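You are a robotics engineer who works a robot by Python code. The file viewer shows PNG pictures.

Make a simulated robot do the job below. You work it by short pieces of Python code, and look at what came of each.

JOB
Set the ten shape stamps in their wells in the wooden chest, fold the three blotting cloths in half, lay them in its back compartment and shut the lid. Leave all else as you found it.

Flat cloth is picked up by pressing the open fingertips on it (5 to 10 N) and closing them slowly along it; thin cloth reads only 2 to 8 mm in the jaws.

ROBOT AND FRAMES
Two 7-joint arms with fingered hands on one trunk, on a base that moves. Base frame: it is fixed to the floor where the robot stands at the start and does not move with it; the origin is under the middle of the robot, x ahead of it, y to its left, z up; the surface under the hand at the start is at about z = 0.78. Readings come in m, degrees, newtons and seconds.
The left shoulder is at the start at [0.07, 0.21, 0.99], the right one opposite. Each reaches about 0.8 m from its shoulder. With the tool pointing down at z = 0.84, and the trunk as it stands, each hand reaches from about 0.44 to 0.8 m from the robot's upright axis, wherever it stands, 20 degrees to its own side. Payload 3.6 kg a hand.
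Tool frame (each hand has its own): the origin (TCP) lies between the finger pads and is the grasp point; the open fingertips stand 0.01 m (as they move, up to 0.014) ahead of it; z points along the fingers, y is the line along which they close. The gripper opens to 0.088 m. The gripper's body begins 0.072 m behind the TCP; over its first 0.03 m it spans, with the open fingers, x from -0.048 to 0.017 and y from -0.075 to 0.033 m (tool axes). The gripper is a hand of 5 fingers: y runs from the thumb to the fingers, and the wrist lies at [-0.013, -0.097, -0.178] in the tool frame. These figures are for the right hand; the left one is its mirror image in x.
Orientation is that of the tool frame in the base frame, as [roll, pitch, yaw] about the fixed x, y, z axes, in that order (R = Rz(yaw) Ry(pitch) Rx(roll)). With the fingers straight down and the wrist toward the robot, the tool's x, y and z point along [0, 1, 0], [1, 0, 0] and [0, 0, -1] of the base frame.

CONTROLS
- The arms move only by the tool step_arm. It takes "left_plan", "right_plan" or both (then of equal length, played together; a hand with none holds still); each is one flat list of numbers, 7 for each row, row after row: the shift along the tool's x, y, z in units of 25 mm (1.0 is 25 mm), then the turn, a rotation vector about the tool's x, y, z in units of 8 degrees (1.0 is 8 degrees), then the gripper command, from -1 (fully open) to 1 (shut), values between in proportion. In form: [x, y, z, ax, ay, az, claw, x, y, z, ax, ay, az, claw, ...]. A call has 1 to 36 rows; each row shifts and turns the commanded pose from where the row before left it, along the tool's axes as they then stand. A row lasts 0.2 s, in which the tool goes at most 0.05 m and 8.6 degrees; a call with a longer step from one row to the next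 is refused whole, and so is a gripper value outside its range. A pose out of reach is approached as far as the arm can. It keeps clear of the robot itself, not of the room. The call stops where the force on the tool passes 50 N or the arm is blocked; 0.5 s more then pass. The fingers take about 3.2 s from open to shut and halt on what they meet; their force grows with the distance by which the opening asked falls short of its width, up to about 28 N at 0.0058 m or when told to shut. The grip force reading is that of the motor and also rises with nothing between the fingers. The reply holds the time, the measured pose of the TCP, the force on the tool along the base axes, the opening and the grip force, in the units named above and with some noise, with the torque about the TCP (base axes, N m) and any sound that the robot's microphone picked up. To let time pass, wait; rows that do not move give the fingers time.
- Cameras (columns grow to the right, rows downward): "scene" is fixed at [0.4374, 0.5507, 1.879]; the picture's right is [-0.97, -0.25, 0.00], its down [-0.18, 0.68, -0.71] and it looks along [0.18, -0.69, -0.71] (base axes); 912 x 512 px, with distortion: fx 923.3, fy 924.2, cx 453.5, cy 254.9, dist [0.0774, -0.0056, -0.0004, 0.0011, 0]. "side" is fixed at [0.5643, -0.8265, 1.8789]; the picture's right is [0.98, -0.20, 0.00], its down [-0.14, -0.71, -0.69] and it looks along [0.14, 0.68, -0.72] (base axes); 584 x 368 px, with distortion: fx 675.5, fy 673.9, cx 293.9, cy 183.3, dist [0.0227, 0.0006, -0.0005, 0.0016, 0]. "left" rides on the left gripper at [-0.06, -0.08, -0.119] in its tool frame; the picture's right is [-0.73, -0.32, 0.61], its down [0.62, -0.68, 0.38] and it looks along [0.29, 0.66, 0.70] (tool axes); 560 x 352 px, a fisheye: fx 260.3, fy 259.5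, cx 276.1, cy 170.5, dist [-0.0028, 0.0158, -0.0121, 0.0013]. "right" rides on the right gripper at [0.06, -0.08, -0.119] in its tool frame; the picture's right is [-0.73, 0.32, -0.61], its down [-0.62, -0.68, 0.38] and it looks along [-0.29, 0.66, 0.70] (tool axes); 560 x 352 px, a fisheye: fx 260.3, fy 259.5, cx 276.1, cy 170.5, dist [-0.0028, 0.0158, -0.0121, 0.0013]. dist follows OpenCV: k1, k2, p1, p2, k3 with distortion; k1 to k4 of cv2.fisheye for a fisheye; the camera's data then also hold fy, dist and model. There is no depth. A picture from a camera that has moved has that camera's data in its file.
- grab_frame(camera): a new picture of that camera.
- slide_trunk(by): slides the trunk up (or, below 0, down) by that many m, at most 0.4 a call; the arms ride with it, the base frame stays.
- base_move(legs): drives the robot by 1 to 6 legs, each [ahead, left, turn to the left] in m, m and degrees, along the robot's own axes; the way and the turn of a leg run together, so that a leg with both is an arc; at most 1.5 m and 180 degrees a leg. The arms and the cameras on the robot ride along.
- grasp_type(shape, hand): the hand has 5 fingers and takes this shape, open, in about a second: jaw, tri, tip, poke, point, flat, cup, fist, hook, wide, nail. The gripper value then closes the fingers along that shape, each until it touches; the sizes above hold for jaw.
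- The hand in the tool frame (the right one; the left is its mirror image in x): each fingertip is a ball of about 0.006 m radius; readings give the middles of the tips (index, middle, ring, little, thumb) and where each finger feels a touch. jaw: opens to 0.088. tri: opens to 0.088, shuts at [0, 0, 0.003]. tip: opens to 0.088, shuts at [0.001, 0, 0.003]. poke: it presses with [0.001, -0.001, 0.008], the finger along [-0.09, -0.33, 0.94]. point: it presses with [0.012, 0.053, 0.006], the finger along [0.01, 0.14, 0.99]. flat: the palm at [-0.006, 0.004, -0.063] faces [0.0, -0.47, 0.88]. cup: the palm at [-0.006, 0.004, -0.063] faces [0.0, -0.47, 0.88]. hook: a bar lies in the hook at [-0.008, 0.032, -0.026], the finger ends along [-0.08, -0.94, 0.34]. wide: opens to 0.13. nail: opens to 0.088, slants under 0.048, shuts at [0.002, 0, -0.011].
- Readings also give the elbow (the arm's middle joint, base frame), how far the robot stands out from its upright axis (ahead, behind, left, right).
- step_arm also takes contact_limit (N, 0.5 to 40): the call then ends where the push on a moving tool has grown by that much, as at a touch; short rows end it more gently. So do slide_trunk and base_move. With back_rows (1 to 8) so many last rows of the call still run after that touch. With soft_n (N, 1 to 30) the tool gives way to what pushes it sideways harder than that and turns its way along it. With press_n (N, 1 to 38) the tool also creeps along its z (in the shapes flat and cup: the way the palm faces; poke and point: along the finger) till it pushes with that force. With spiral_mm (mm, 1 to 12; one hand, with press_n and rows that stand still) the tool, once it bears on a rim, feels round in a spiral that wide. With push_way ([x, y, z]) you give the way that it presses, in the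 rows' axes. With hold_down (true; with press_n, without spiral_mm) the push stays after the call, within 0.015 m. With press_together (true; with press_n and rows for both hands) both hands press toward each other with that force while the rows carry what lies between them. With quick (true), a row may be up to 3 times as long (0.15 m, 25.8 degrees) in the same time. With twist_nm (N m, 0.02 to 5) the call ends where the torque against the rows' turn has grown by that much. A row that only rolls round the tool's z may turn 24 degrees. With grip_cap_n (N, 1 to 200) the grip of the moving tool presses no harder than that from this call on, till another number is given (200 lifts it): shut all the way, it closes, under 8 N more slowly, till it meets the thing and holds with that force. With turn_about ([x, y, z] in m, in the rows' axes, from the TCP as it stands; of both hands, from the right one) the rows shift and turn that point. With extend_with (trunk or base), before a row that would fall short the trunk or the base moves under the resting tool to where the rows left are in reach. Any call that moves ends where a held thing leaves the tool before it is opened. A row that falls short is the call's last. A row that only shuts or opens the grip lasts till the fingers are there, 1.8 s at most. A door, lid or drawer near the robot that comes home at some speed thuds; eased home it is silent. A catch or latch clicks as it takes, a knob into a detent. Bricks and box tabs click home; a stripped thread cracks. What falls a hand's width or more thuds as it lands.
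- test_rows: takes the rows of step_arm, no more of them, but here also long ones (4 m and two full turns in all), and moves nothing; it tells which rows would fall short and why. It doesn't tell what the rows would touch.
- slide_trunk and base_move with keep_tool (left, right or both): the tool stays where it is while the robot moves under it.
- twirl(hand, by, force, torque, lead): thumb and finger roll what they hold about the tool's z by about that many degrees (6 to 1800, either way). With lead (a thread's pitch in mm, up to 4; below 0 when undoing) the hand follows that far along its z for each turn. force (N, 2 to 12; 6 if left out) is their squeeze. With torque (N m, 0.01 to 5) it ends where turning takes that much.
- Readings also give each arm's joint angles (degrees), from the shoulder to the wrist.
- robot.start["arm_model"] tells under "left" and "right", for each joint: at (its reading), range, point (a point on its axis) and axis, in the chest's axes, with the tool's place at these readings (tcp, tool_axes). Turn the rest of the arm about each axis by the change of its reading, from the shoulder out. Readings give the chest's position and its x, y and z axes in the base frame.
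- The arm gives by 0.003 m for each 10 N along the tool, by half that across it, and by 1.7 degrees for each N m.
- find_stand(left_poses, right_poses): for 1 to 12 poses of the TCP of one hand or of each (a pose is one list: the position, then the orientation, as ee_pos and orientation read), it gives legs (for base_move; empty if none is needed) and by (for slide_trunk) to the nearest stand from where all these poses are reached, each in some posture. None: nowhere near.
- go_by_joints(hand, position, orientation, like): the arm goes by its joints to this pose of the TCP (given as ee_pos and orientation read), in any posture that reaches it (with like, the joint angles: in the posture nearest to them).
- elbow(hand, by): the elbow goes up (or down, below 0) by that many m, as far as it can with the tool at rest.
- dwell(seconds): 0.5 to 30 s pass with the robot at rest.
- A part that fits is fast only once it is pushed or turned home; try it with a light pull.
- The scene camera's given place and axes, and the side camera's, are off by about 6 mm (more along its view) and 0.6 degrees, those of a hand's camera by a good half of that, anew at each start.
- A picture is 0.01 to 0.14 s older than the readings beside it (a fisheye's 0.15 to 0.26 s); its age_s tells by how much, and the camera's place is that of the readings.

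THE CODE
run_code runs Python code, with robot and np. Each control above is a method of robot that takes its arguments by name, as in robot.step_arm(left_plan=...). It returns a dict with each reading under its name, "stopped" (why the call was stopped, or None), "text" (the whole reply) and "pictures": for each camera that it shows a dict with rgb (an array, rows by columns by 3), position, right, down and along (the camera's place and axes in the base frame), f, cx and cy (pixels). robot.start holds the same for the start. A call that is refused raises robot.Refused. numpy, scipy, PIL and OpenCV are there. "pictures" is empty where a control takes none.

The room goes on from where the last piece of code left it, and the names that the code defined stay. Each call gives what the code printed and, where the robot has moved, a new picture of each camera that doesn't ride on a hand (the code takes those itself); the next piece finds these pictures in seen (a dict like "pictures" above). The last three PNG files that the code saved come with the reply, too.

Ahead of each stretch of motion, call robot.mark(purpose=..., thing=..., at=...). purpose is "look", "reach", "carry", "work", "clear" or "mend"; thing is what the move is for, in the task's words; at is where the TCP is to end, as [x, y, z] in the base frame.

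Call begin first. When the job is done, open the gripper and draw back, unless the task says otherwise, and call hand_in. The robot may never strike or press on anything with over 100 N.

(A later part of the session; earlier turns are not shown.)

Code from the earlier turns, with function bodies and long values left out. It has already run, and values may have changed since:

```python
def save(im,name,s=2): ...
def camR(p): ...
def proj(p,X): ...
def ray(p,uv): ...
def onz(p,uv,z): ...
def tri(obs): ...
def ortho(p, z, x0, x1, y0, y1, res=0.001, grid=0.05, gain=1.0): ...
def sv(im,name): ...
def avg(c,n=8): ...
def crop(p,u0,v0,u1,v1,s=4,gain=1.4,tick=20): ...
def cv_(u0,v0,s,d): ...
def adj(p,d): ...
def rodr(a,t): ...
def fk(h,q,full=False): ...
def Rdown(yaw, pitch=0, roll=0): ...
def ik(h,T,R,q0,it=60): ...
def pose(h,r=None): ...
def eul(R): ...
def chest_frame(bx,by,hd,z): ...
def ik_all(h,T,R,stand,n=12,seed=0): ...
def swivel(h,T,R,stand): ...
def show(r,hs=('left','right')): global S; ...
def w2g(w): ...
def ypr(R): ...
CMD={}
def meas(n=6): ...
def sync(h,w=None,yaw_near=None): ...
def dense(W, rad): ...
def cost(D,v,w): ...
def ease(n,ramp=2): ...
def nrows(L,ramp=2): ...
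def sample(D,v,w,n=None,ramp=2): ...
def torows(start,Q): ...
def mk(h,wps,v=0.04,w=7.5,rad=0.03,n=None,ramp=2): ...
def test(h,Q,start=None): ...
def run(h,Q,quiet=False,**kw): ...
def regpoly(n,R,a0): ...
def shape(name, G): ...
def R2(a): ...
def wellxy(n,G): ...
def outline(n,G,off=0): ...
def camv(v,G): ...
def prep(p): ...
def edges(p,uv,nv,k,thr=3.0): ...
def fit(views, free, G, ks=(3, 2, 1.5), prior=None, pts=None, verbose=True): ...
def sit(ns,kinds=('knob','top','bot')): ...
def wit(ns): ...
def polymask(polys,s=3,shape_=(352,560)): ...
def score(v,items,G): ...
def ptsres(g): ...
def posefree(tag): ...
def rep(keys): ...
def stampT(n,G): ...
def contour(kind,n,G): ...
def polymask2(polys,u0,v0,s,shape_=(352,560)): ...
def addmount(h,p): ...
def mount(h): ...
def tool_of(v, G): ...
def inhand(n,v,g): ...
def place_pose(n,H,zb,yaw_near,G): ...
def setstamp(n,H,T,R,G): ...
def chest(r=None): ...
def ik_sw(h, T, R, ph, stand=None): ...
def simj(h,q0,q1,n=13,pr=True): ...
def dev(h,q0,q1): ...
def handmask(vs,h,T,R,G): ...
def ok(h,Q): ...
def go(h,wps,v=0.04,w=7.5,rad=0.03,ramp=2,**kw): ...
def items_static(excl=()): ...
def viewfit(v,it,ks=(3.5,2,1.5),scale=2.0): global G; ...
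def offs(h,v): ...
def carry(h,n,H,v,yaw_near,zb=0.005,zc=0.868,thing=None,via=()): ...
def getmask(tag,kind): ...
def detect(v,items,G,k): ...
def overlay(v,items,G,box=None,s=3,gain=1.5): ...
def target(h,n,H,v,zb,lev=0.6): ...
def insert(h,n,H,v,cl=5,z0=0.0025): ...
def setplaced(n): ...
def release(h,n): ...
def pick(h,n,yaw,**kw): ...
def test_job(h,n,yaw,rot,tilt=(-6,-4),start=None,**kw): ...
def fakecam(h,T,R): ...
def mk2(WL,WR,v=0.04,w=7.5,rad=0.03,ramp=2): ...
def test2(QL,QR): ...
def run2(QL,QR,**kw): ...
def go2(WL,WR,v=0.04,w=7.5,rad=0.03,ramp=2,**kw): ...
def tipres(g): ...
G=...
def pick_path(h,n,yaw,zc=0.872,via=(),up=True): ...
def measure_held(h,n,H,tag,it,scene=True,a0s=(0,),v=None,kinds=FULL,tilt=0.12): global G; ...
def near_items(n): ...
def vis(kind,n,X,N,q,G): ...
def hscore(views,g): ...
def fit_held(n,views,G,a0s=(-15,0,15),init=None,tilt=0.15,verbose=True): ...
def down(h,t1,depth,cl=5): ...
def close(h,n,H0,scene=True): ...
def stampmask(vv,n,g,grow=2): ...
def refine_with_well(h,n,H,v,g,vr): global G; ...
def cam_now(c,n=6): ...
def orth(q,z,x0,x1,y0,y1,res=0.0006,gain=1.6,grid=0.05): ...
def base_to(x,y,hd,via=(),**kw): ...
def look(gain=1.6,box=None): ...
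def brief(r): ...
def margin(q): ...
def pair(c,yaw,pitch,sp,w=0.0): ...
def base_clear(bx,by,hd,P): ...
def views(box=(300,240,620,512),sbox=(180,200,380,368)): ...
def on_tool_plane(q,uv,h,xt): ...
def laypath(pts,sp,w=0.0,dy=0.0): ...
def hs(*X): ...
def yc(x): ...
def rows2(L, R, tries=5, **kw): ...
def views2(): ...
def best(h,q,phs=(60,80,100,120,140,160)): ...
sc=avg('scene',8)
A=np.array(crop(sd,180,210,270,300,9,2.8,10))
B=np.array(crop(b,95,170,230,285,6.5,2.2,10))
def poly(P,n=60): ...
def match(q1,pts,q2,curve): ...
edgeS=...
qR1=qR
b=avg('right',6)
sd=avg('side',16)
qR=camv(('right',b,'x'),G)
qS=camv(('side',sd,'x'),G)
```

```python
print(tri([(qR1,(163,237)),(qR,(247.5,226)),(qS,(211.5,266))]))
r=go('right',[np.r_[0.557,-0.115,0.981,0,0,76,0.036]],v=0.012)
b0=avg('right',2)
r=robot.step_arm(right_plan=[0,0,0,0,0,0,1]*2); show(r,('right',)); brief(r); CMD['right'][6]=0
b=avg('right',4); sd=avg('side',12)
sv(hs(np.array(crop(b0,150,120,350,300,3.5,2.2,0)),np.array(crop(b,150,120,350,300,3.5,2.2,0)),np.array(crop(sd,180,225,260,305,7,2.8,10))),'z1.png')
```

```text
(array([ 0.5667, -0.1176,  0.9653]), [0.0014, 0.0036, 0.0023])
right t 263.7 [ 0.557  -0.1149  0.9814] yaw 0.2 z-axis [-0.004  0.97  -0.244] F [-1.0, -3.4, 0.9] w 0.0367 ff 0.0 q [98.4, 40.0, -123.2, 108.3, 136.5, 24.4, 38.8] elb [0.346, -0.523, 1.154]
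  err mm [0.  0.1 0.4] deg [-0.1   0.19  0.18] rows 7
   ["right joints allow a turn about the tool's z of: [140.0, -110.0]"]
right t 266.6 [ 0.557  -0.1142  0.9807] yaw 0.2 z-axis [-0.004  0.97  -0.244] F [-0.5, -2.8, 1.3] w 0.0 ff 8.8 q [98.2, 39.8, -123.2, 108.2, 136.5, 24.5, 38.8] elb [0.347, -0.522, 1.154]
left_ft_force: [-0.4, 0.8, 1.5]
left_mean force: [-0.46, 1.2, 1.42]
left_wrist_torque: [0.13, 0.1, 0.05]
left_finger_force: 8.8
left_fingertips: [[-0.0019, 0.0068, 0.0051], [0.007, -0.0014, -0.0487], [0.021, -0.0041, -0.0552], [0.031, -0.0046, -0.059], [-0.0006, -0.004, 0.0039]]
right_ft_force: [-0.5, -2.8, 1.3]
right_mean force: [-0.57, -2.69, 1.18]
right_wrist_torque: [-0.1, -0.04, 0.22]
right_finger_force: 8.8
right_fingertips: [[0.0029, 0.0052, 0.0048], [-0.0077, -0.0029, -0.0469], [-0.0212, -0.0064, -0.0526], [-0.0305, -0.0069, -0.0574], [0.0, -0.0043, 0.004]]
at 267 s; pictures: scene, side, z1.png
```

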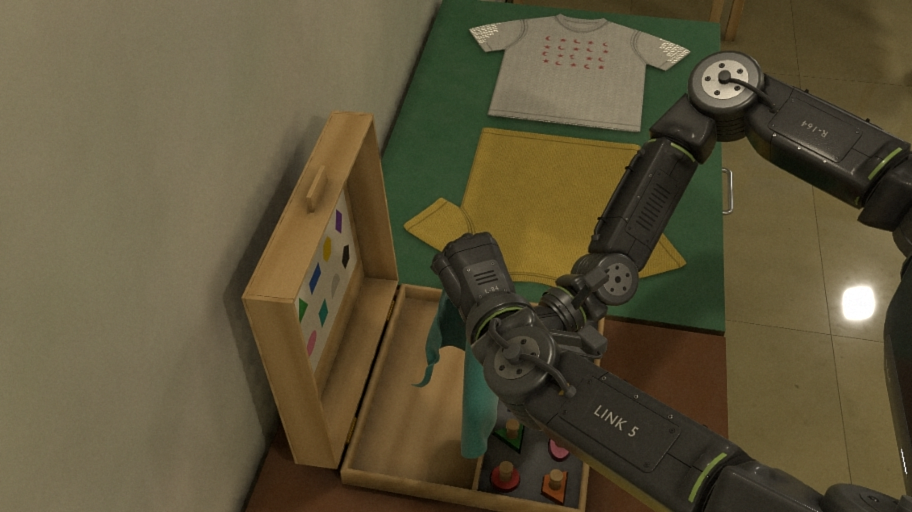

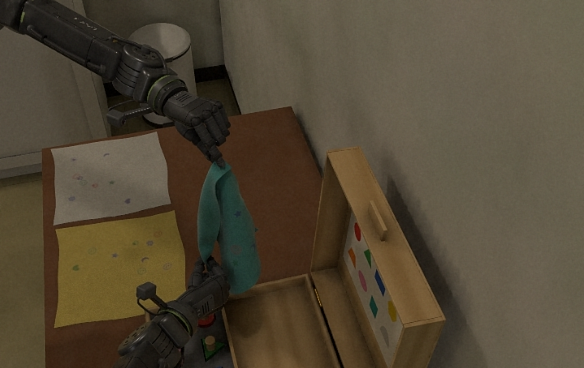

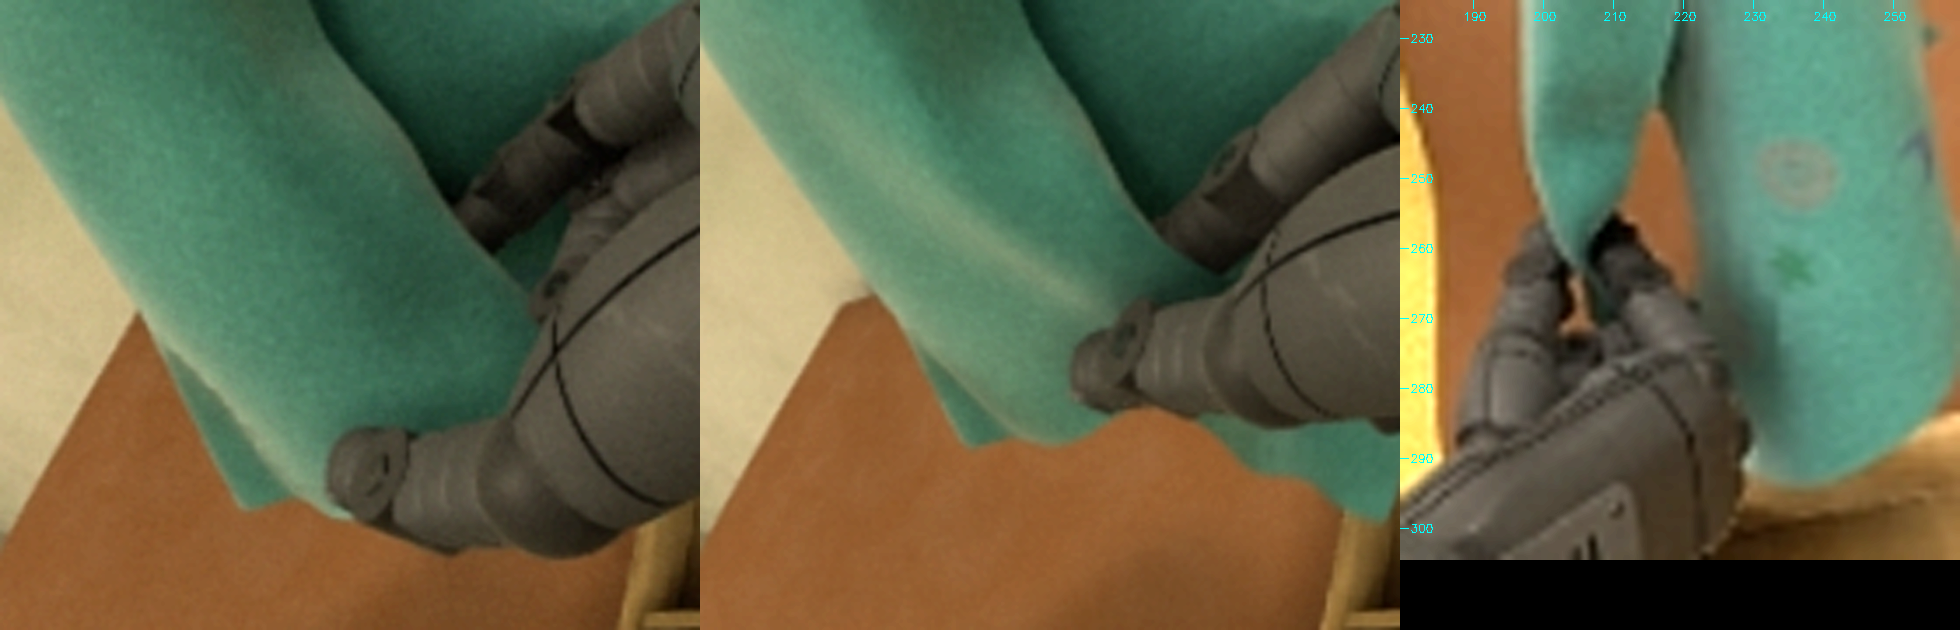

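```python
print(CMD)
sp=0.212
lE,rE=pair((0.66,yc(0.66),1.10),3.85,-22,sp)
def spread(n=14):
    L0,R0=CMD['left'].copy(),CMD['right'].copy(); QL=[];QR=[]
    v0=L0[:3]-R0[:3]; v1=lE[:3]-rE[:3]; d0=np.linalg.norm(v0)
    for t in ease(n,2)[0]:
        v=v0/d0*(1-t)+v1/sp*t; v=v/np.linalg.norm(v)*(d0*(1-t)+sp*t-0.012*np.sin(np.pi*t))
        c=(L0[:3]+R0[:3])/2*(1-t)+(lE[:3]+rE[:3])/2*t+np.array([0,0,0.025*np.sin(np.pi*t)])
        QL.append(np.r_[c+v/2,L0[3:]*(1-t)+lE[3:]*t]); QR.append(np.r_[c-v/2,R0[3:]*(1-t)+rE[3:]*t])
    return np.array(QL),np.array(QR)
QL,QR=spread(16); print(QL[::3,:3],QR[::3,:3]); print(test2(QL,QR))
print(best('left',lE),best('right',rE))
```

```text
{'right': array([ 0.557, -0.115,  0.981,  0.   ,  0.   , 76.   ,  0.   ]), 'left': array([  0.6 ,  -0.1 ,   1.19, -55.  , -45.  ,   0.  ,   0.  ])}
[[ 0.6016 -0.1004  1.1916]
 [ 0.6139 -0.1003  1.1999]
 [ 0.6252 -0.0959  1.1927]
 [ 0.6347 -0.0971  1.1641]
 [ 0.645  -0.1106  1.1253]
 [ 0.6529 -0.1245  1.1   ]] [[ 0.5592 -0.1205  0.9838]
 [ 0.5781 -0.1673  1.0085]
 [ 0.6016 -0.2243  1.0394]
 [ 0.6271 -0.2758  1.0706]
 [ 0.6518 -0.3149  1.0923]
 [ 0.6671 -0.3361  1.1   ]]
right hand would fall short: row 6, 7, 8, 9, 10, 11, 12, 13, 14, 15 (row 6: joint 3, 5 at its end (1 is at the shoulder); short by 0.012 m and 3.0 degrees; another posture of the arm reaches the last pose; with extend_with the robot looks for a place from which the rows are in reach)
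left fingertips at the last pose, as now bent (base frame): [[0.661, -0.125, 1.097], [0.632, -0.118, 1.144], [0.626, -0.104, 1.149], [0.623, -0.095, 1.152], [0.65, -0.125, 1.094]]
right fingertips at the last pose, as now bent (base frame): [[0.673, -0.334, 1.098], [0.648, -0.344, 1.144], [0.645, -0.359, 1.149], [0.643, -0.369, 1.153], [0.664, -0.336, 1.094]]
[(19, 60, [119, 12, -112, 84, 60, -62, 86]), (8, 80, [106, 15, -94, 84, 48, -73, 77])] [(27, 80, [115, 50, -107, 98, 56, -54, 63]), (15, 100, [92, 50, -75, 98, 49, -66, 52])]
at 268 s; pictures: scene, side
```

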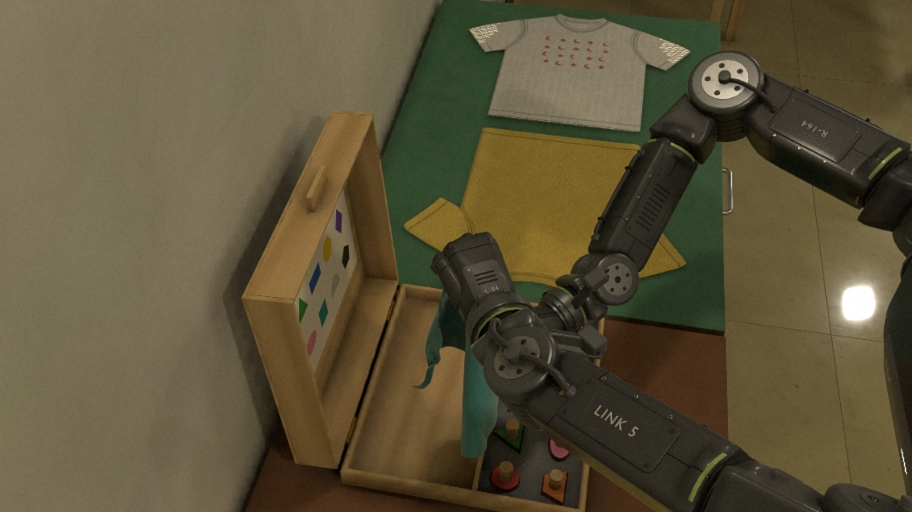

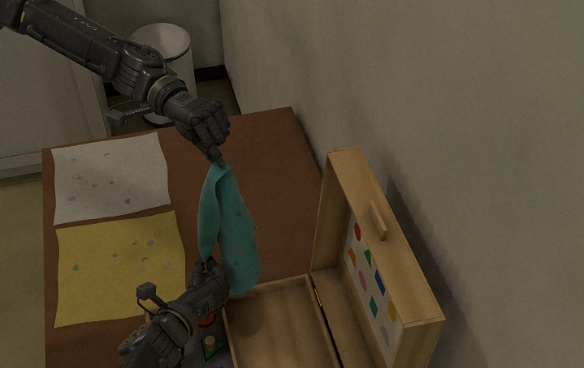

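```python
for h in ('right','left'):
    T,R=pose(h)
    for ph in range(50,150,10):
        s=ik_sw(h,T,R,ph)
        if s:
            c,Rc=chest(); E=c+Rc@fk(h,s[0],True)[2][3]
            print(h,ph,[x.round().astype(int).tolist() for x in s],E.round(3))
```

```text
right 50 [[110, 31, -141, 108, -52, -35, -121], [110, 31, -141, 108, 128, 35, 59]] [ 0.359 -0.484  1.206]
right 60 [[103, 37, -131, 108, -48, -28, -131], [103, 37, -131, 108, 132, 28, 49]] [ 0.353 -0.508  1.176]
right 70 [[95, 41, -119, 108, -42, -22, -145], [95, 41, -119, 108, 138, 22, 35]] [ 0.346 -0.526  1.142]
right 80 [[85, 44, -107, 108, -29, -18, -165], [85, 44, -107, 108, 151, 18, 15]] [ 0.336 -0.538  1.106]
right 90 [[74, 45, -93, 108, -8, -15, 167], [74, 45, -93, 108, 172, 15, -13]] [ 0.325 -0.543  1.069]
right 100 [[63, 45, -79, 108, 17, -16, 136], [63, 45, -79, 108, -163, 16, -44]] [ 0.313 -0.542  1.032]
right 110 [[53, 42, -65, 108, 35, -19, 111], [53, 42, -65, 108, -145, 19, -69]] [ 0.3   -0.534  0.996]
right 120 [[44, 38, -53, 108, 45, -25, 94], [44, 38, -53, 108, -135, 25, -86]] [ 0.287 -0.52   0.963]
right 130 [[37, 33, -43, 108, 50, -31, 82], [37, 33, -43, 108, -130, 31, -98]] [ 0.273 -0.5    0.932]
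right 140 [[31, 27, -34, 108, 52, -37, 73], [31, 27, -34, 108, -128, 37, -107]] [ 0.26  -0.474  0.906]
left 50 [[136, 31, -138, 93, -117, -21, -118], [136, 31, -138, 93, 63, 21, 62]] [0.253 0.214 1.315]
left 60 [[130, 36, -127, 93, -138, -15, -104], [130, 36, -127, 93, 42, 15, 76]] [0.26  0.234 1.288]
left 70 [[122, 40, -116, 93, -172, -12, -75], [122, 40, -116, 93, 8, 12, 105]] [0.267 0.249 1.258]
left 80 [[113, 42, -103, 93, 149, -14, -42], [113, 42, -103, 93, -31, 14, 138]] [0.275 0.258 1.225]
left 90 [[104, 43, -89, 93, 124, -19, -23], [104, 43, -89, 93, -56, 19, 157]] [0.283 0.261 1.192]
left 100 [[94, 42, -76, 93, 109, -26, -14], [94, 42, -76, 93, -71, 26, 166]] [0.292 0.258 1.159]
left 110 [[86, 39, -63, 93, 99, -33, -10], [86, 39, -63, 93, -81, 33, 170]] [0.301 0.25  1.127]
left 120 [[78, 35, -51, 93, 91, -40, -9], [78, 35, -51, 93, -89, 40, 171]] [0.309 0.235 1.096]
left 130 [[72, 30, -41, 93, 85, -48, -10], [72, 30, -41, 93, -95, 48, 170]] [0.316 0.216 1.069]
left 140 [[67, 25, -32, 93, 79, -55, -11], [67, 25, -32, 93, -101, 55, 169]] [0.323 0.191 1.046]
at 268 s; pictures: none, as the robot has not moved
```

```python
def spread(n=16,dyaw=0,dpitch=0,pw=1.0,dz=0.025,cx=0,cy=0):
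    L0,R0=CMD['left'].copy(),CMD['right'].copy(); QL=[];QR=[]
    v0=L0[:3]-R0[:3]; v1=lE[:3]-rE[:3]; d0=np.linalg.norm(v0)
    for t in ease(n,2)[0]:
        s=np.sin(np.pi*t)
        v=v0/d0*(1-t)+v1/sp*t; v=v/np.linalg.norm(v)*(d0*(1-t)+sp*t-0.012*s)
        c=(L0[:3]+R0[:3])/2*(1-t)+(lE[:3]+rE[:3])/2*t+np.array([cx*s,cy*s,dz*s])
        u=t**pw
        QL.append(np.r_[c+v/2,L0[3:]*(1-t)+lE[3:]*t]); QR.append(np.r_[c-v/2,R0[3:]*(1-u)+rE[3:]*u+np.array([dyaw*s,dpitch*s,0,0])])
    return np.array(QL),np.array(QR)
for dyaw in (0,-15,15,30):
  for dpitch in (0,-15,15):
    for pw in (1,2):
        QL,QR=spread(20,dyaw,dpitch,pw); t=test2(QL,QR)
        print(dyaw,dpitch,pw,'OK' if 'every row is in reach' in t else t[:110])
```

```text
0 0 1 right hand would fall short: row 7, 8, 9, 10, 11, 12, 13, 14, 15, 16, 17, 18 (row 7: joint 3, 5 at its end (1 
0 0 2 OK
0 -15 1 right hand would fall short: row 6, 7, 8, 9, 10, 12, 14, 16, 18 (row 6: joint 3, 5 at its end (1 is at the sho
0 -15 2 right hand would fall short: row 10, 11, 12, 13, 14, 15, 16, 17, 18, 19 (row 10: joint 3, 5 at its end (1 is a
0 15 1 OK
0 15 2 OK
-15 0 1 right hand would fall short: row 5, 6, 7, 8, 9, 10, 11, 12, 14 (row 5: joint 3, 5 at its end (1 is at the shou
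-15 0 2 right hand would fall short: row 9, 10, 11, 12, 13, 14, 15, 16, 17, 18, 20 (row 9: joint 3, 5 at its end (1 is
-15 -15 1 right hand would fall short: row 4, 5, 6, 7, 8, 9, 10, 12 (row 4: joint 3, 5 at its end (1 is at the shoulder)
-15 -15 2 right hand would fall short: row 6, 7, 8, 9, 10, 11, 12, 14, 16, 18 (row 6: joint 3, 5 at its end (1 is at the
-15 15 1 right hand would fall short: row 7, 8, 9, 10, 11, 12, 13, 14, 15, 16, 18 (row 7: joint 3, 5 at its end (1 is a
-15 15 2 OK
15 0 1 OK
15 0 2 OK
15 -15 1 right hand would fall short: row 10, 11, 12, 13, 14, 15, 16, 17, 18, 19 (row 10: joint 3, 5 at its end (1 is a
15 -15 2 right hand would fall short: row 14, 15, 16, 17, 18, 19 (row 14: joint 3, 5 at its end (1 is at the shoulder);
15 15 1 OK
15 15 2 OK
30 0 1 OK
30 0 2 OK
30 -15 1 OK
30 -15 2 OK
30 15 1 OK
30 15 2 OK
at 268 s; pictures: scene, side
```

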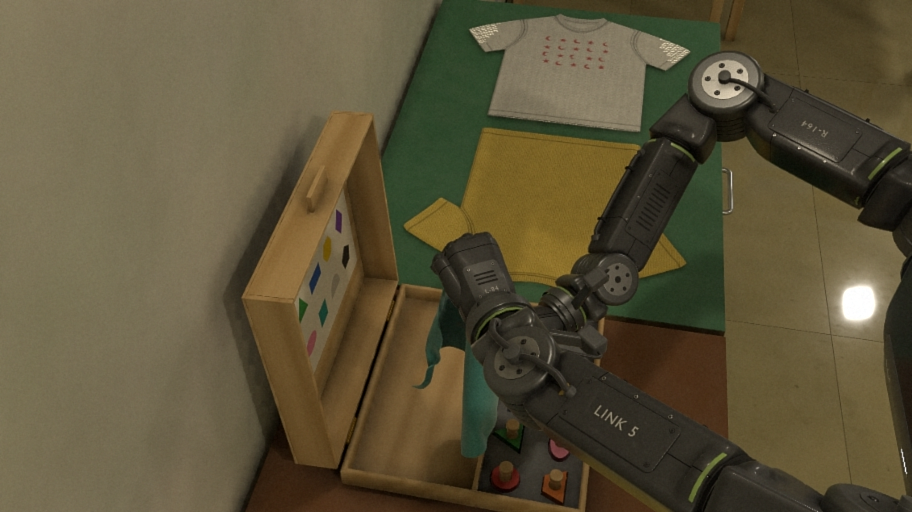

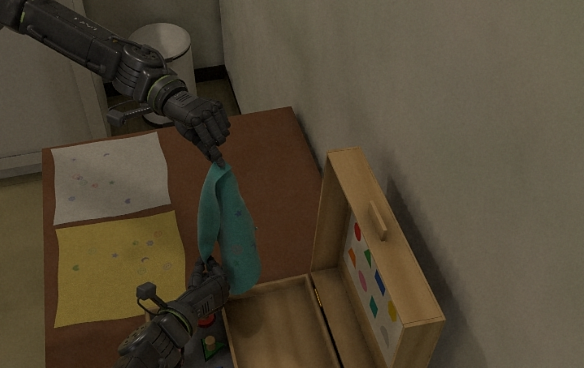

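```python
robot.mark(purpose='mend',thing='teal blotting cloth',at=[0.653,-0.125,1.10])
QL,QR=spread(20,15,5,1.5); t=test2(QL,QR); assert 'every row is in reach' in t, t
r=run2(QL,QR); brief(r)
a,b,sc,sd=views2()
```

```text
left t 272.7 [ 0.6521 -0.1235  1.1   ] yaw 4.0 z-axis [ 0.377  0.025 -0.926] F [-0.2, 0.1, 1.2] w 0.0 ff 9.2 q [123.5, 10.8, -118.4, 85.4, 62.8, -57.9, 89.5] elb [0.317, 0.107, 1.29]
right t 272.7 [ 0.6673 -0.3366  1.1   ] yaw 4.1 z-axis [ 0.37   0.028 -0.928] F [1.1, 1.0, -0.1] w 0.0 ff 8.7 q [108.3, 50.9, -96.9, 98.4, 54.7, -57.8, 59.3] elb [0.305, -0.567, 1.196]
  err left [-0.8  1.   0. ] [-0.1 -0.2  0.2]
  err right [ 0.2 -0.5  0. ] [0.1 0.2 0.3]
  rows 20 ["left joints allow a turn about the tool's z of: [110.0, -60.0]", "right joints allow a turn about the tool's z of: [90.0, -100.0]"]
left_ft_force: [-0.2, 0.1, 1.2]
left_wrist_torque: [-0.01, 0.11, 0.0]
left_finger_force: 9.2
left_fingertips: [[-0.0022, 0.0055, 0.004], [0.007, -0.0014, -0.0487], [0.021, -0.0041, -0.0552], [0.031, -0.0046, -0.059], [-0.0006, -0.004, 0.0039]]
right_ft_force: [1.1, 1.0, -0.1]
right_wrist_torque: [-0.03, 0.07, -0.11]
right_finger_force: 8.7
right_fingertips: [[0.0029, 0.0052, 0.0048], [-0.0067, -0.0019, -0.0492], [-0.0209, -0.0036, -0.0548], [-0.0314, -0.0048, -0.0591], [0.0, -0.0043, 0.004]]
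at 274 s; pictures: scene, side, hands.png, fixed.png
```

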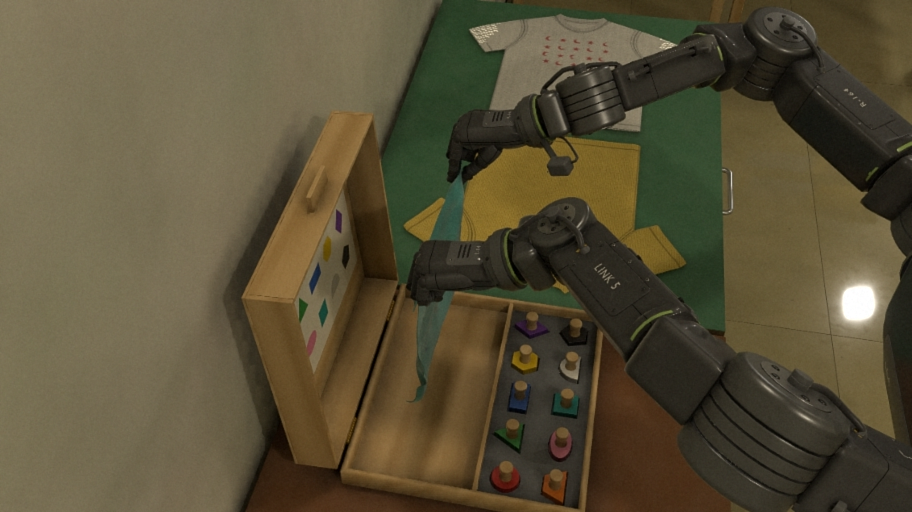

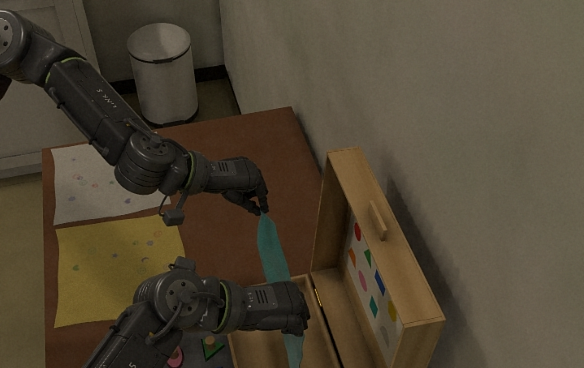

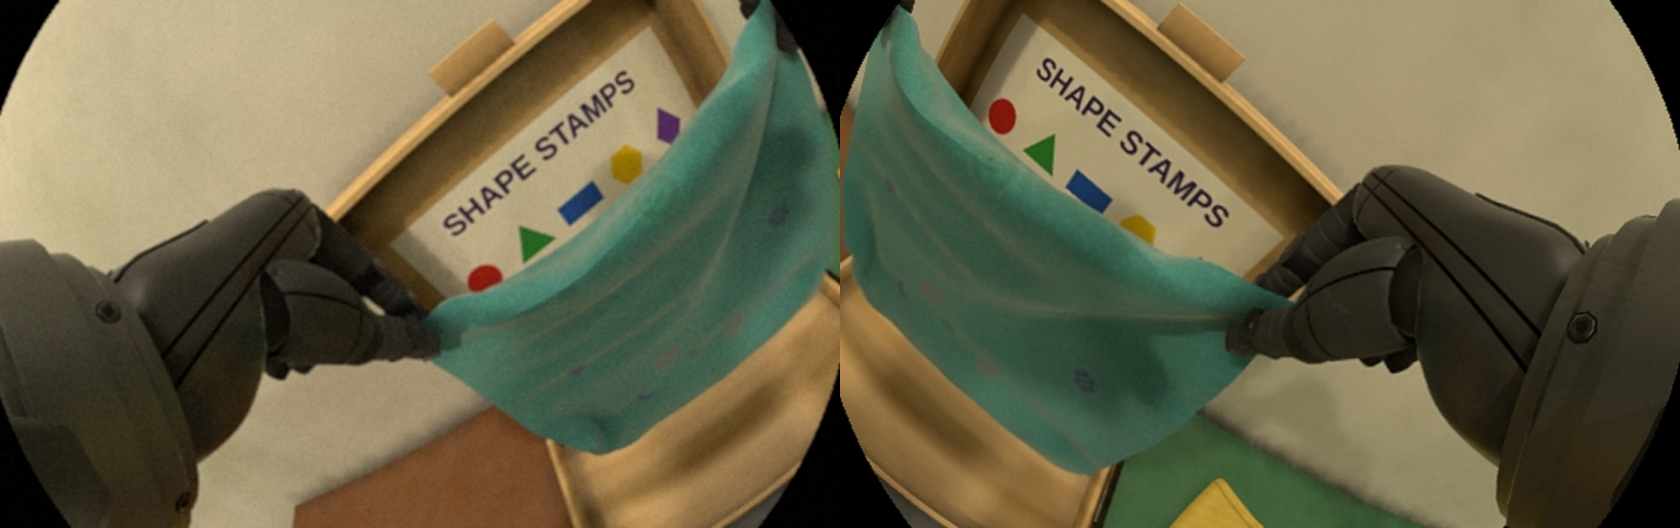

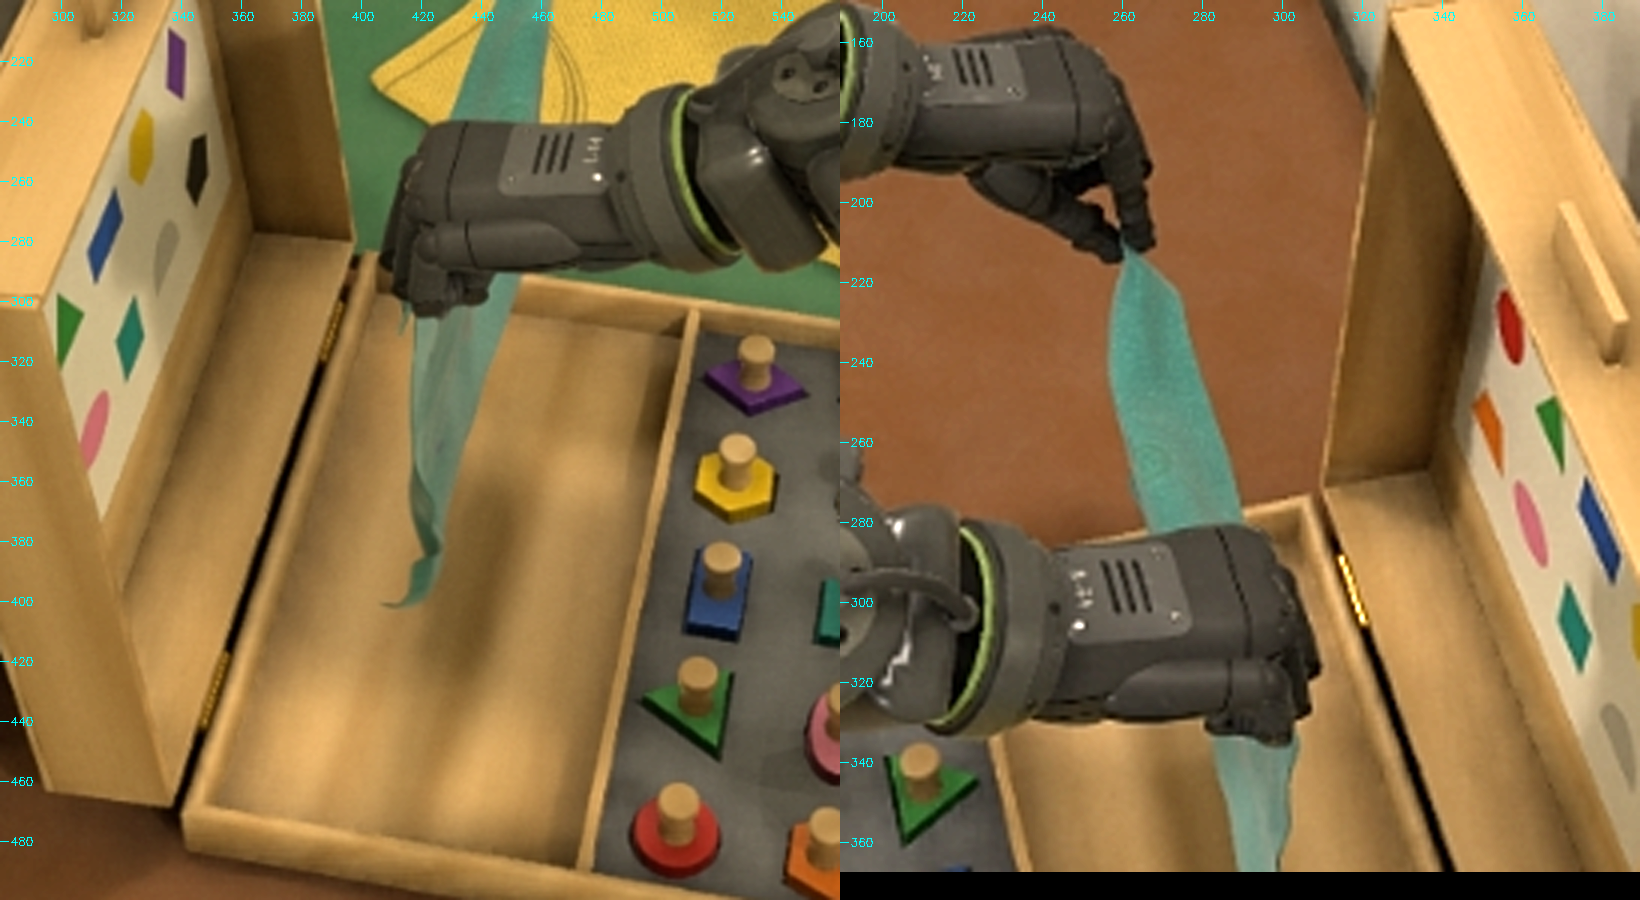

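```python
qL=camv(('left',a,'x'),G); qR=camv(('right',b,'x'),G); qS=camv(('side',sd,'x'),G); qC=camv(('scene',sc,'x'),G)
sv(hs(np.array(crop(a,340,150,560,320,3.5,2.2,10)),np.array(crop(b,0,150,220,330,3.5,2.2,10))),'z1.png')
print('flower',tri([(qL,(780/1.5,216/1.5)),(qR,((1085-840)/1.5,381/1.5))]))
print('moon',tri([(qL,(646/1.5,394/1.5)),(qR,((902-840)/1.5,288/1.5))]))
botL=[(400,303),(420,295),(450,273),(480,249),(510,224),(540,199),(549,183)]
botR=[(10,185),(30,208),(60,232),(90,257),(120,284),(150,308),(167,316),(185,309)]
match(qL,botL,qR,botR)
```

```text
flower (array([ 0.6734, -0.3082,  0.9976]), [0.001, 0.001])
moon (array([ 0.6628, -0.1811,  0.9478]), [0.0006, 0.0006])
(400, 303) [([10.0, 185.0], [0.661, -0.127, 0.899], np.float64(0.0006)), ([34.0, 211.0], [0.778, -0.062, 0.634], np.float64(0.0029)), ([36.0, 213.0], [0.79, -0.055, 0.606], np.float64(0.0029)), ([37.0, 214.0], [0.804, -0.048, 0.576], np.float64(0.0029))]
(420, 295) [([10.0, 185.0], [0.636, -0.16, 0.956], np.float64(0.0017)), ([11.0, 186.0], [0.638, -0.16, 0.951], np.float64(0.0017)), ([12.0, 188.0], [0.64, -0.159, 0.946], np.float64(0.0017)), ([14.0, 189.0], [0.642, -0.158, 0.941], np.float64(0.0017))]
(450, 273) [([14.0, 189.0], [0.616, -0.194, 1.007], np.float64(0.0013)), ([15.0, 191.0], [0.617, -0.194, 1.004], np.float64(0.0013)), ([16.0, 192.0], [0.618, -0.194, 1.001], np.float64(0.0013)), ([30.0, 208.0], [0.636, -0.193, 0.962], np.float64(0.0009))]
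(480, 249) [([10.0, 185.0], [0.598, -0.214, 1.051], np.float64(0.0014)), ([11.0, 186.0], [0.598, -0.214, 1.049], np.float64(0.0014)), ([16.0, 192.0], [0.602, -0.215, 1.042], np.float64(0.0013)), ([17.0, 194.0], [0.602, -0.215, 1.04], np.float64(0.0013))]
(510, 224) [([10.0, 185.0], [0.587, -0.228, 1.075], np.float64(0.0018)), ([11.0, 186.0], [0.588, -0.228, 1.074], np.float64(0.0018)), ([12.0, 188.0], [0.588, -0.229, 1.073], np.float64(0.0018)), ([14.0, 189.0], [0.589, -0.229, 1.072], np.float64(0.0018))]
(540, 199) [([10.0, 185.0], [0.579, -0.238, 1.093], np.float64(0.0027)), ([11.0, 186.0], [0.58, -0.239, 1.092], np.float64(0.0027)), ([12.0, 188.0], [0.58, -0.239, 1.091], np.float64(0.0027)), ([14.0, 189.0], [0.58, -0.239, 1.09], np.float64(0.0027))]
(549, 183) [([10.0, 185.0], [0.577, -0.242, 1.099], np.float64(0.002)), ([11.0, 186.0], [0.578, -0.242, 1.099], np.float64(0.002)), ([12.0, 188.0], [0.578, -0.243, 1.098], np.float64(0.002)), ([17.0, 194.0], [0.579, -0.244, 1.095], np.float64(0.0019))]
at 274 s; pictures: z1.png
```

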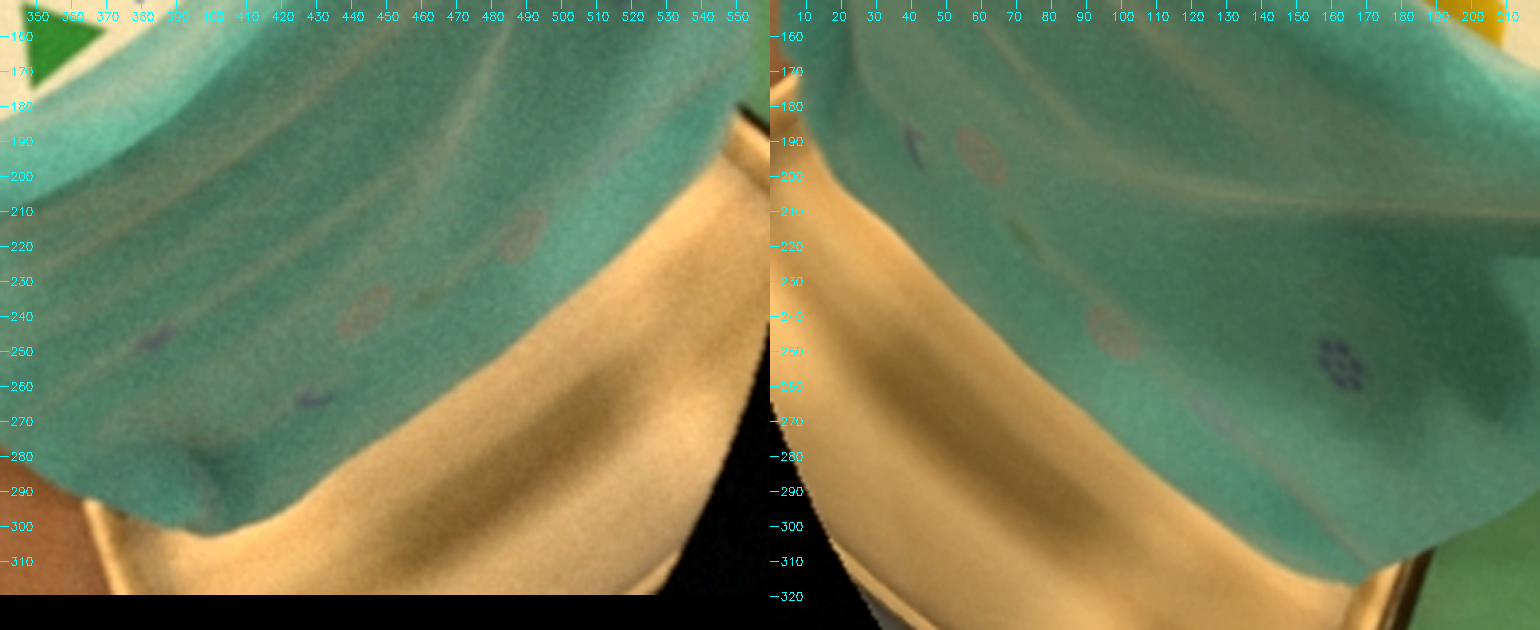

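```python
robot.mark(purpose='work',thing='teal blotting cloth',at=[0.60,-0.123,0.885])
sp=0.222
WL,WR=laypath([(0.735,1.05,-24),(0.735,1.005,-24),(0.715,0.988,-23),(0.606,0.888,-12)],sp)
r=go2(WL,WR,v=0.016,rad=0.02); brief(r)
a,b,sc,sd=views()
```

```text
left t 278.5 [ 0.5987 -0.1227  0.8871] yaw 3.9 z-axis [ 0.213  0.014 -0.977] F [0.4, 0.2, 0.6] w 0.0 ff 9.3 q [97.3, 14.3, -115.6, 93.9, 41.2, -64.8, 101.2] elb [0.356, 0.129, 1.158]
right t 278.5 [ 0.6131 -0.3448  0.8875] yaw 3.8 z-axis [ 0.204  0.015 -0.979] F [2.0, 0.9, 0.4] w 0.0 ff 8.4 q [87.7, 55.1, -103.2, 106.5, 35.6, -52.6, 75.0] elb [0.298, -0.583, 1.117]
  err left [ 0.2  0.5 -0.9] [ 0.  -0.3  0. ]
  err right [-0.4 -0.1 -0.5] [ 0.1  0.2 -0. ]
  rows 22 ["left joints allow a turn about the tool's z of: [50.0, -80.0]", "right joints allow a turn about the tool's z of: [120.0, -30.0]"]
left_ft_force: [0.4, 0.2, 0.6]
left_wrist_torque: [-0.03, 0.09, -0.01]
left_finger_force: 9.3
left_fingertips: [[-0.0022, 0.0055, 0.004], [0.007, -0.0014, -0.0487], [0.021, -0.0041, -0.0552], [0.031, -0.0046, -0.059], [-0.0006, -0.004, 0.0039]]
right_ft_force: [2.0, 0.9, 0.4]
right_wrist_torque: [-0.05, 0.23, -0.04]
right_finger_force: 8.4
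right_fingertips: [[0.0021, 0.0046, 0.0037], [-0.0067, -0.0019, -0.0492], [-0.0209, -0.0036, -0.0548], [-0.0314, -0.0048, -0.0591], [-0.001, -0.0052, 0.0047]]
at 279 s; pictures: scene, side, hands.png, fixed.png
```

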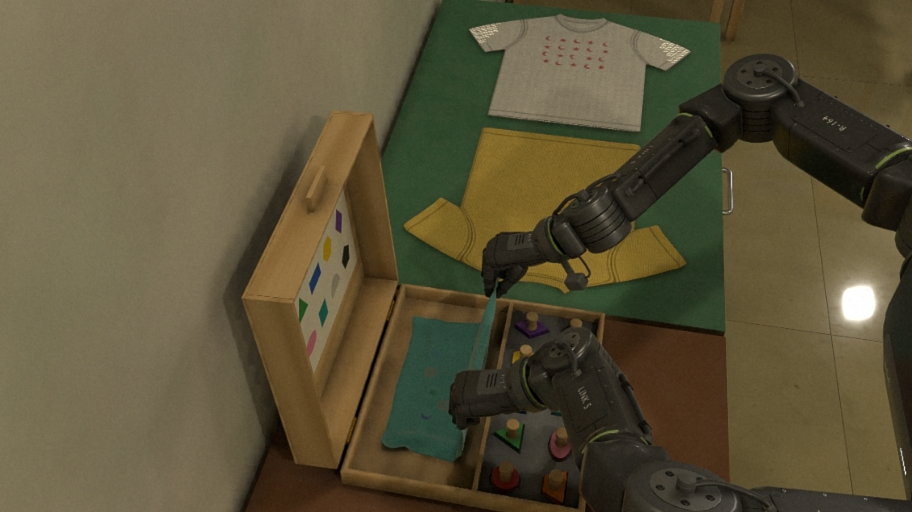

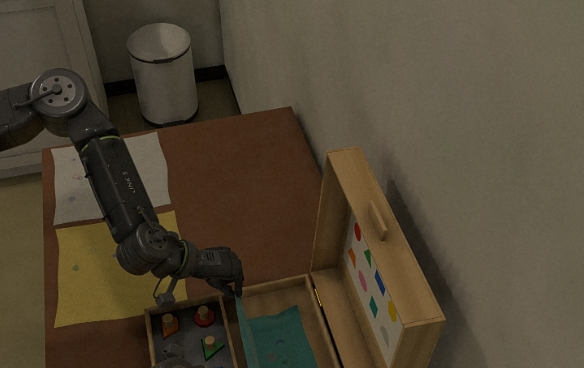

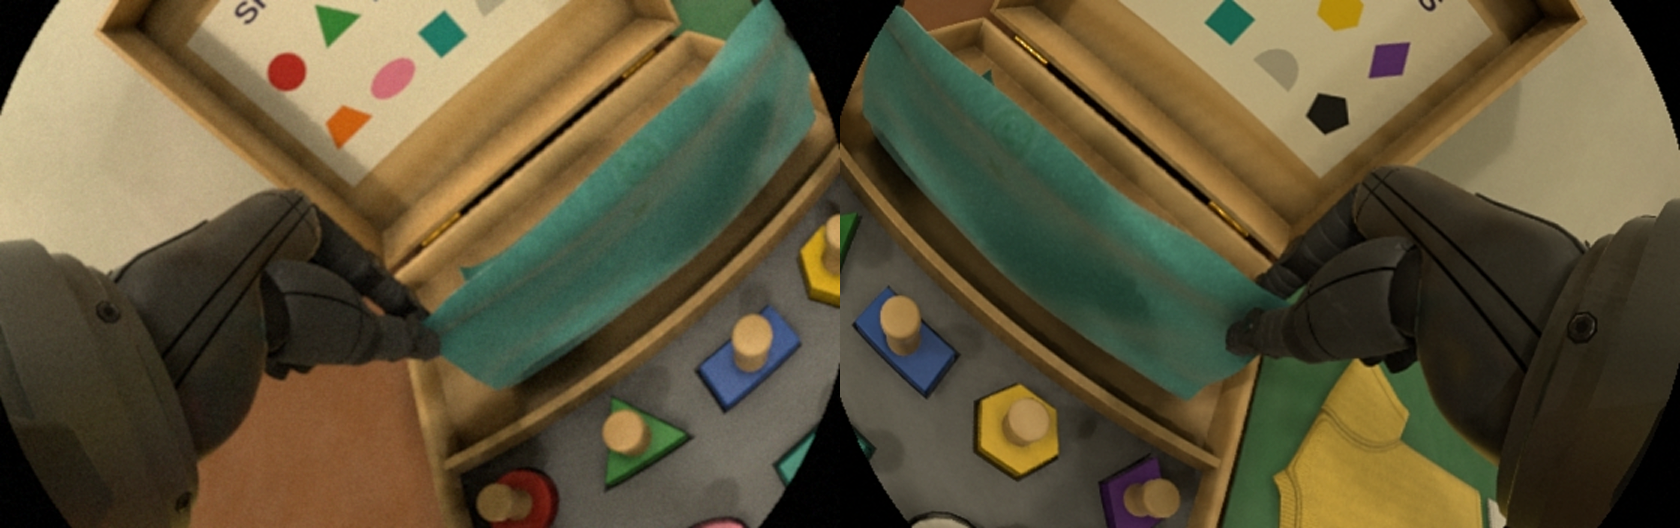

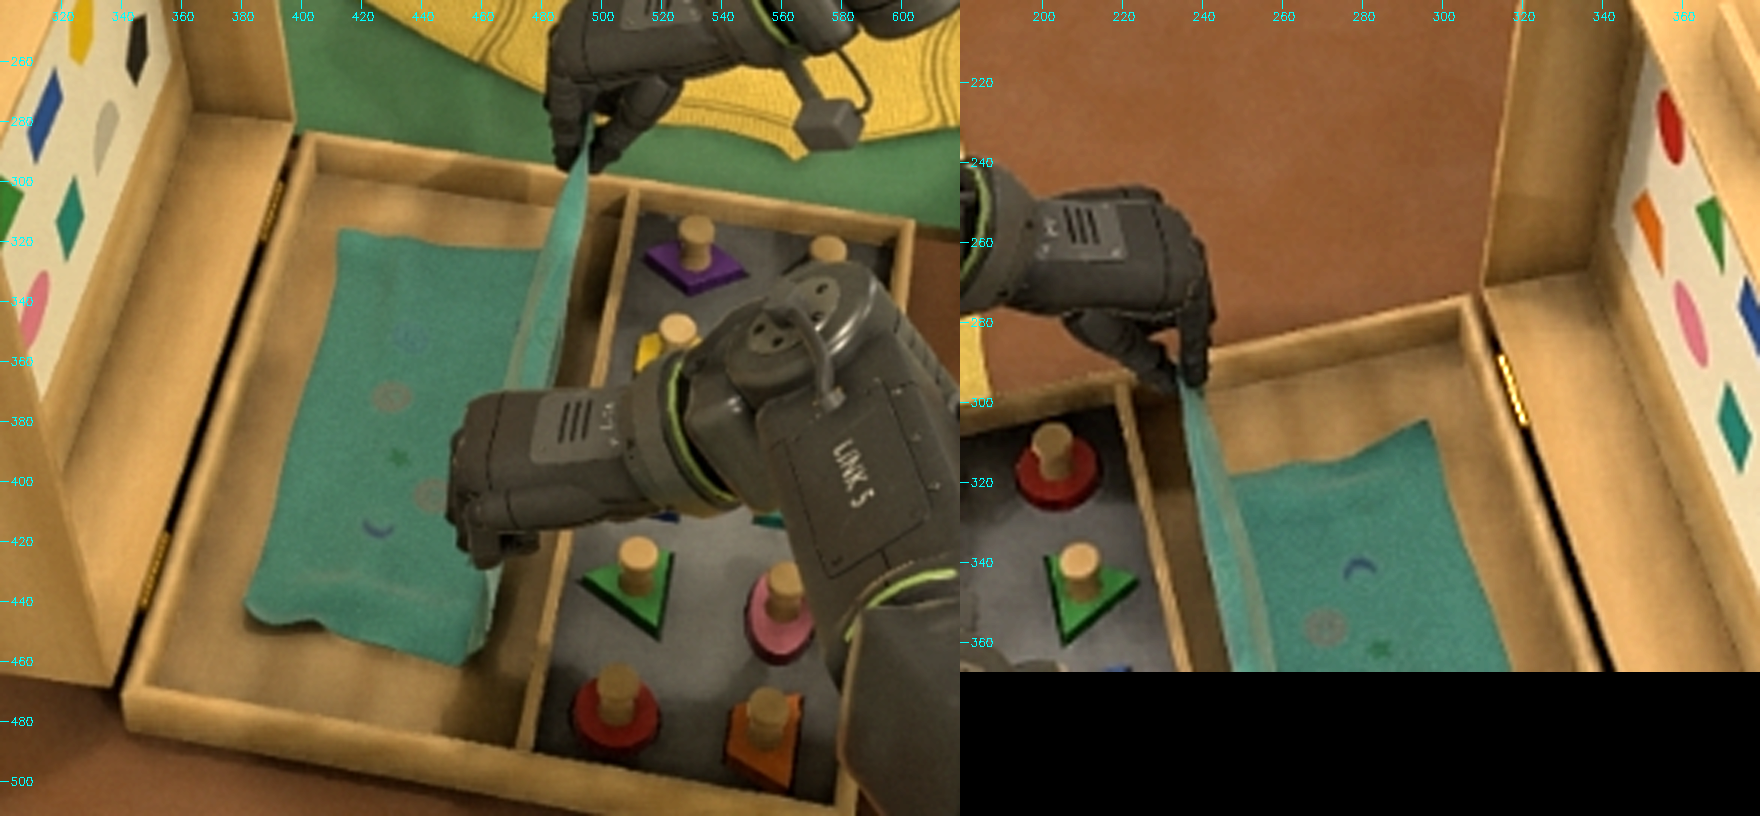

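```python
qL=camv(('left',a,'x'),G); qR=camv(('right',b,'x'),G); qS=camv(('side',sd,'x'),G); qC=camv(('scene',sc,'x'),G)
print('NL',tri([(qC,(381,440)),(qS,(296,304.5)),(qL,(460/1.5,268/1.5))]))
print('NR',onz(qC,(412.5,316),0.793),'mid',onz(qC,(397,385),0.792),onz(qC,(388,420),0.792))
print('green smiley',tri([(qL,(637/1.5,168/1.5)),(qR,((1010-840)/1.5,130/1.5))]))
sv(hs(np.array(crop(sd,215,275,285,368,9,2.6,10)),np.array(crop(sc,455,265,515,380,7,2.0,10))),'z1.png')
```

```text
NL (array([ 0.7124, -0.1147,  0.8064]), [0.0009, 0.001, 0.0013])
NR [ 0.7385 -0.351   0.793 ] mid [ 0.723  -0.2193  0.792 ] [ 0.7173 -0.1583  0.792 ]
green smiley (array([ 0.6014, -0.2299,  0.8894]), [0.0018, 0.0018])
at 279 s; pictures: z1.png
```

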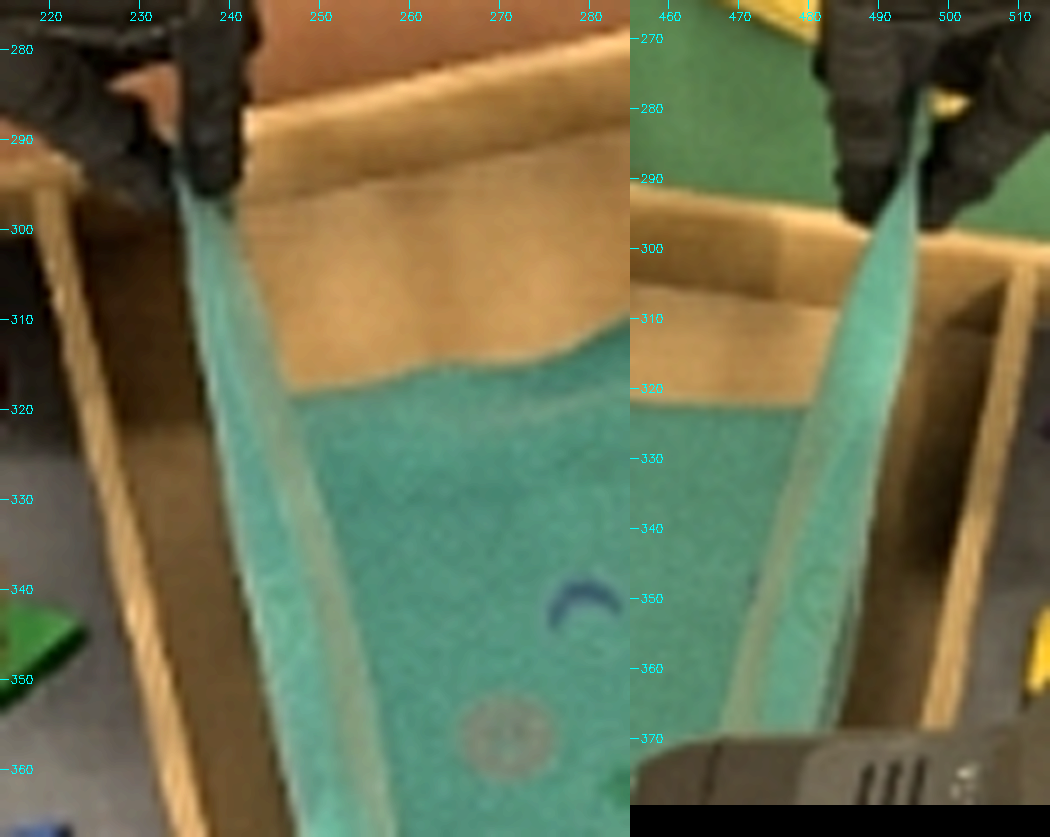

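```python
def laypath2(pts,sp,w=0.0,dy=0.0):
    P=[pair((x,yc(x)+dy,z),yaw,p,sp,w) for x,z,p,yaw in pts]; return [p[0] for p in P],[p[1] for p in P]
WL,WR=laypath2([(0.662,0.862,-8,5),(0.708,0.832,-5,6)],sp,dy=-0.002)
r=go2(WL,WR,v=0.014,rad=0.03); brief(r)
a,b,sc,sd=views()
sc=avg('scene',10); sd=avg('side',14)
sv(hs(np.array(crop(sd,235,275,335,368,8,2.6,10)),np.array(crop(sc,360,290,500,480,4.5,2.0,10))),'z1.png')
```

```text
left t 281.3 [ 0.6968 -0.1188  0.8315] yaw 6.0 z-axis [ 0.091  0.004 -0.996] F [-0.3, 0.3, 0.7] w 0.0 ff 9.0 q [85.9, 0.9, -113.0, 50.6, 58.1, -48.6, 74.4] elb [0.363, 0.056, 1.098]
right t 281.3 [ 0.7195 -0.3391  0.8318] yaw 6.0 z-axis [ 0.083  0.01  -0.996] F [0.4, 0.7, 0.5] w 0.0 ff 9.0 q [83.8, 34.4, -104.5, 64.6, 61.7, -37.2, 47.6] elb [0.361, -0.494, 1.095]
  err left [ 0.4 -0.1 -0.5] [-0.3 -0.2  0. ]
  err right [-0.1  0.4 -0.2] [0.1 0.2 0. ]
  rows 11 ["left joints allow a turn about the tool's z of: [30.0, -30.0]", "right joints allow a turn about the tool's z of: [70.0, -10.0]"]
left_ft_force: [-0.3, 0.3, 0.7]
left_wrist_torque: [-0.04, 0.0, -0.03]
left_finger_force: 9.0
left_fingertips: [[-0.0022, 0.0055, 0.004], [0.007, -0.0014, -0.0487], [0.021, -0.0041, -0.0552], [0.031, -0.0046, -0.059], [-0.0006, -0.004, 0.0039]]
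right_ft_force: [0.4, 0.7, 0.5]
right_wrist_torque: [-0.05, 0.07, -0.03]
right_finger_force: 9.0
right_fingertips: [[0.0021, 0.0046, 0.0037], [-0.0067, -0.0019, -0.0492], [-0.0209, -0.0036, -0.0548], [-0.0314, -0.0048, -0.0591], [-0.0018, -0.0043, 0.0037]]
at 281 s; pictures: scene, side, hands.png, fixed.png, z1.png
```

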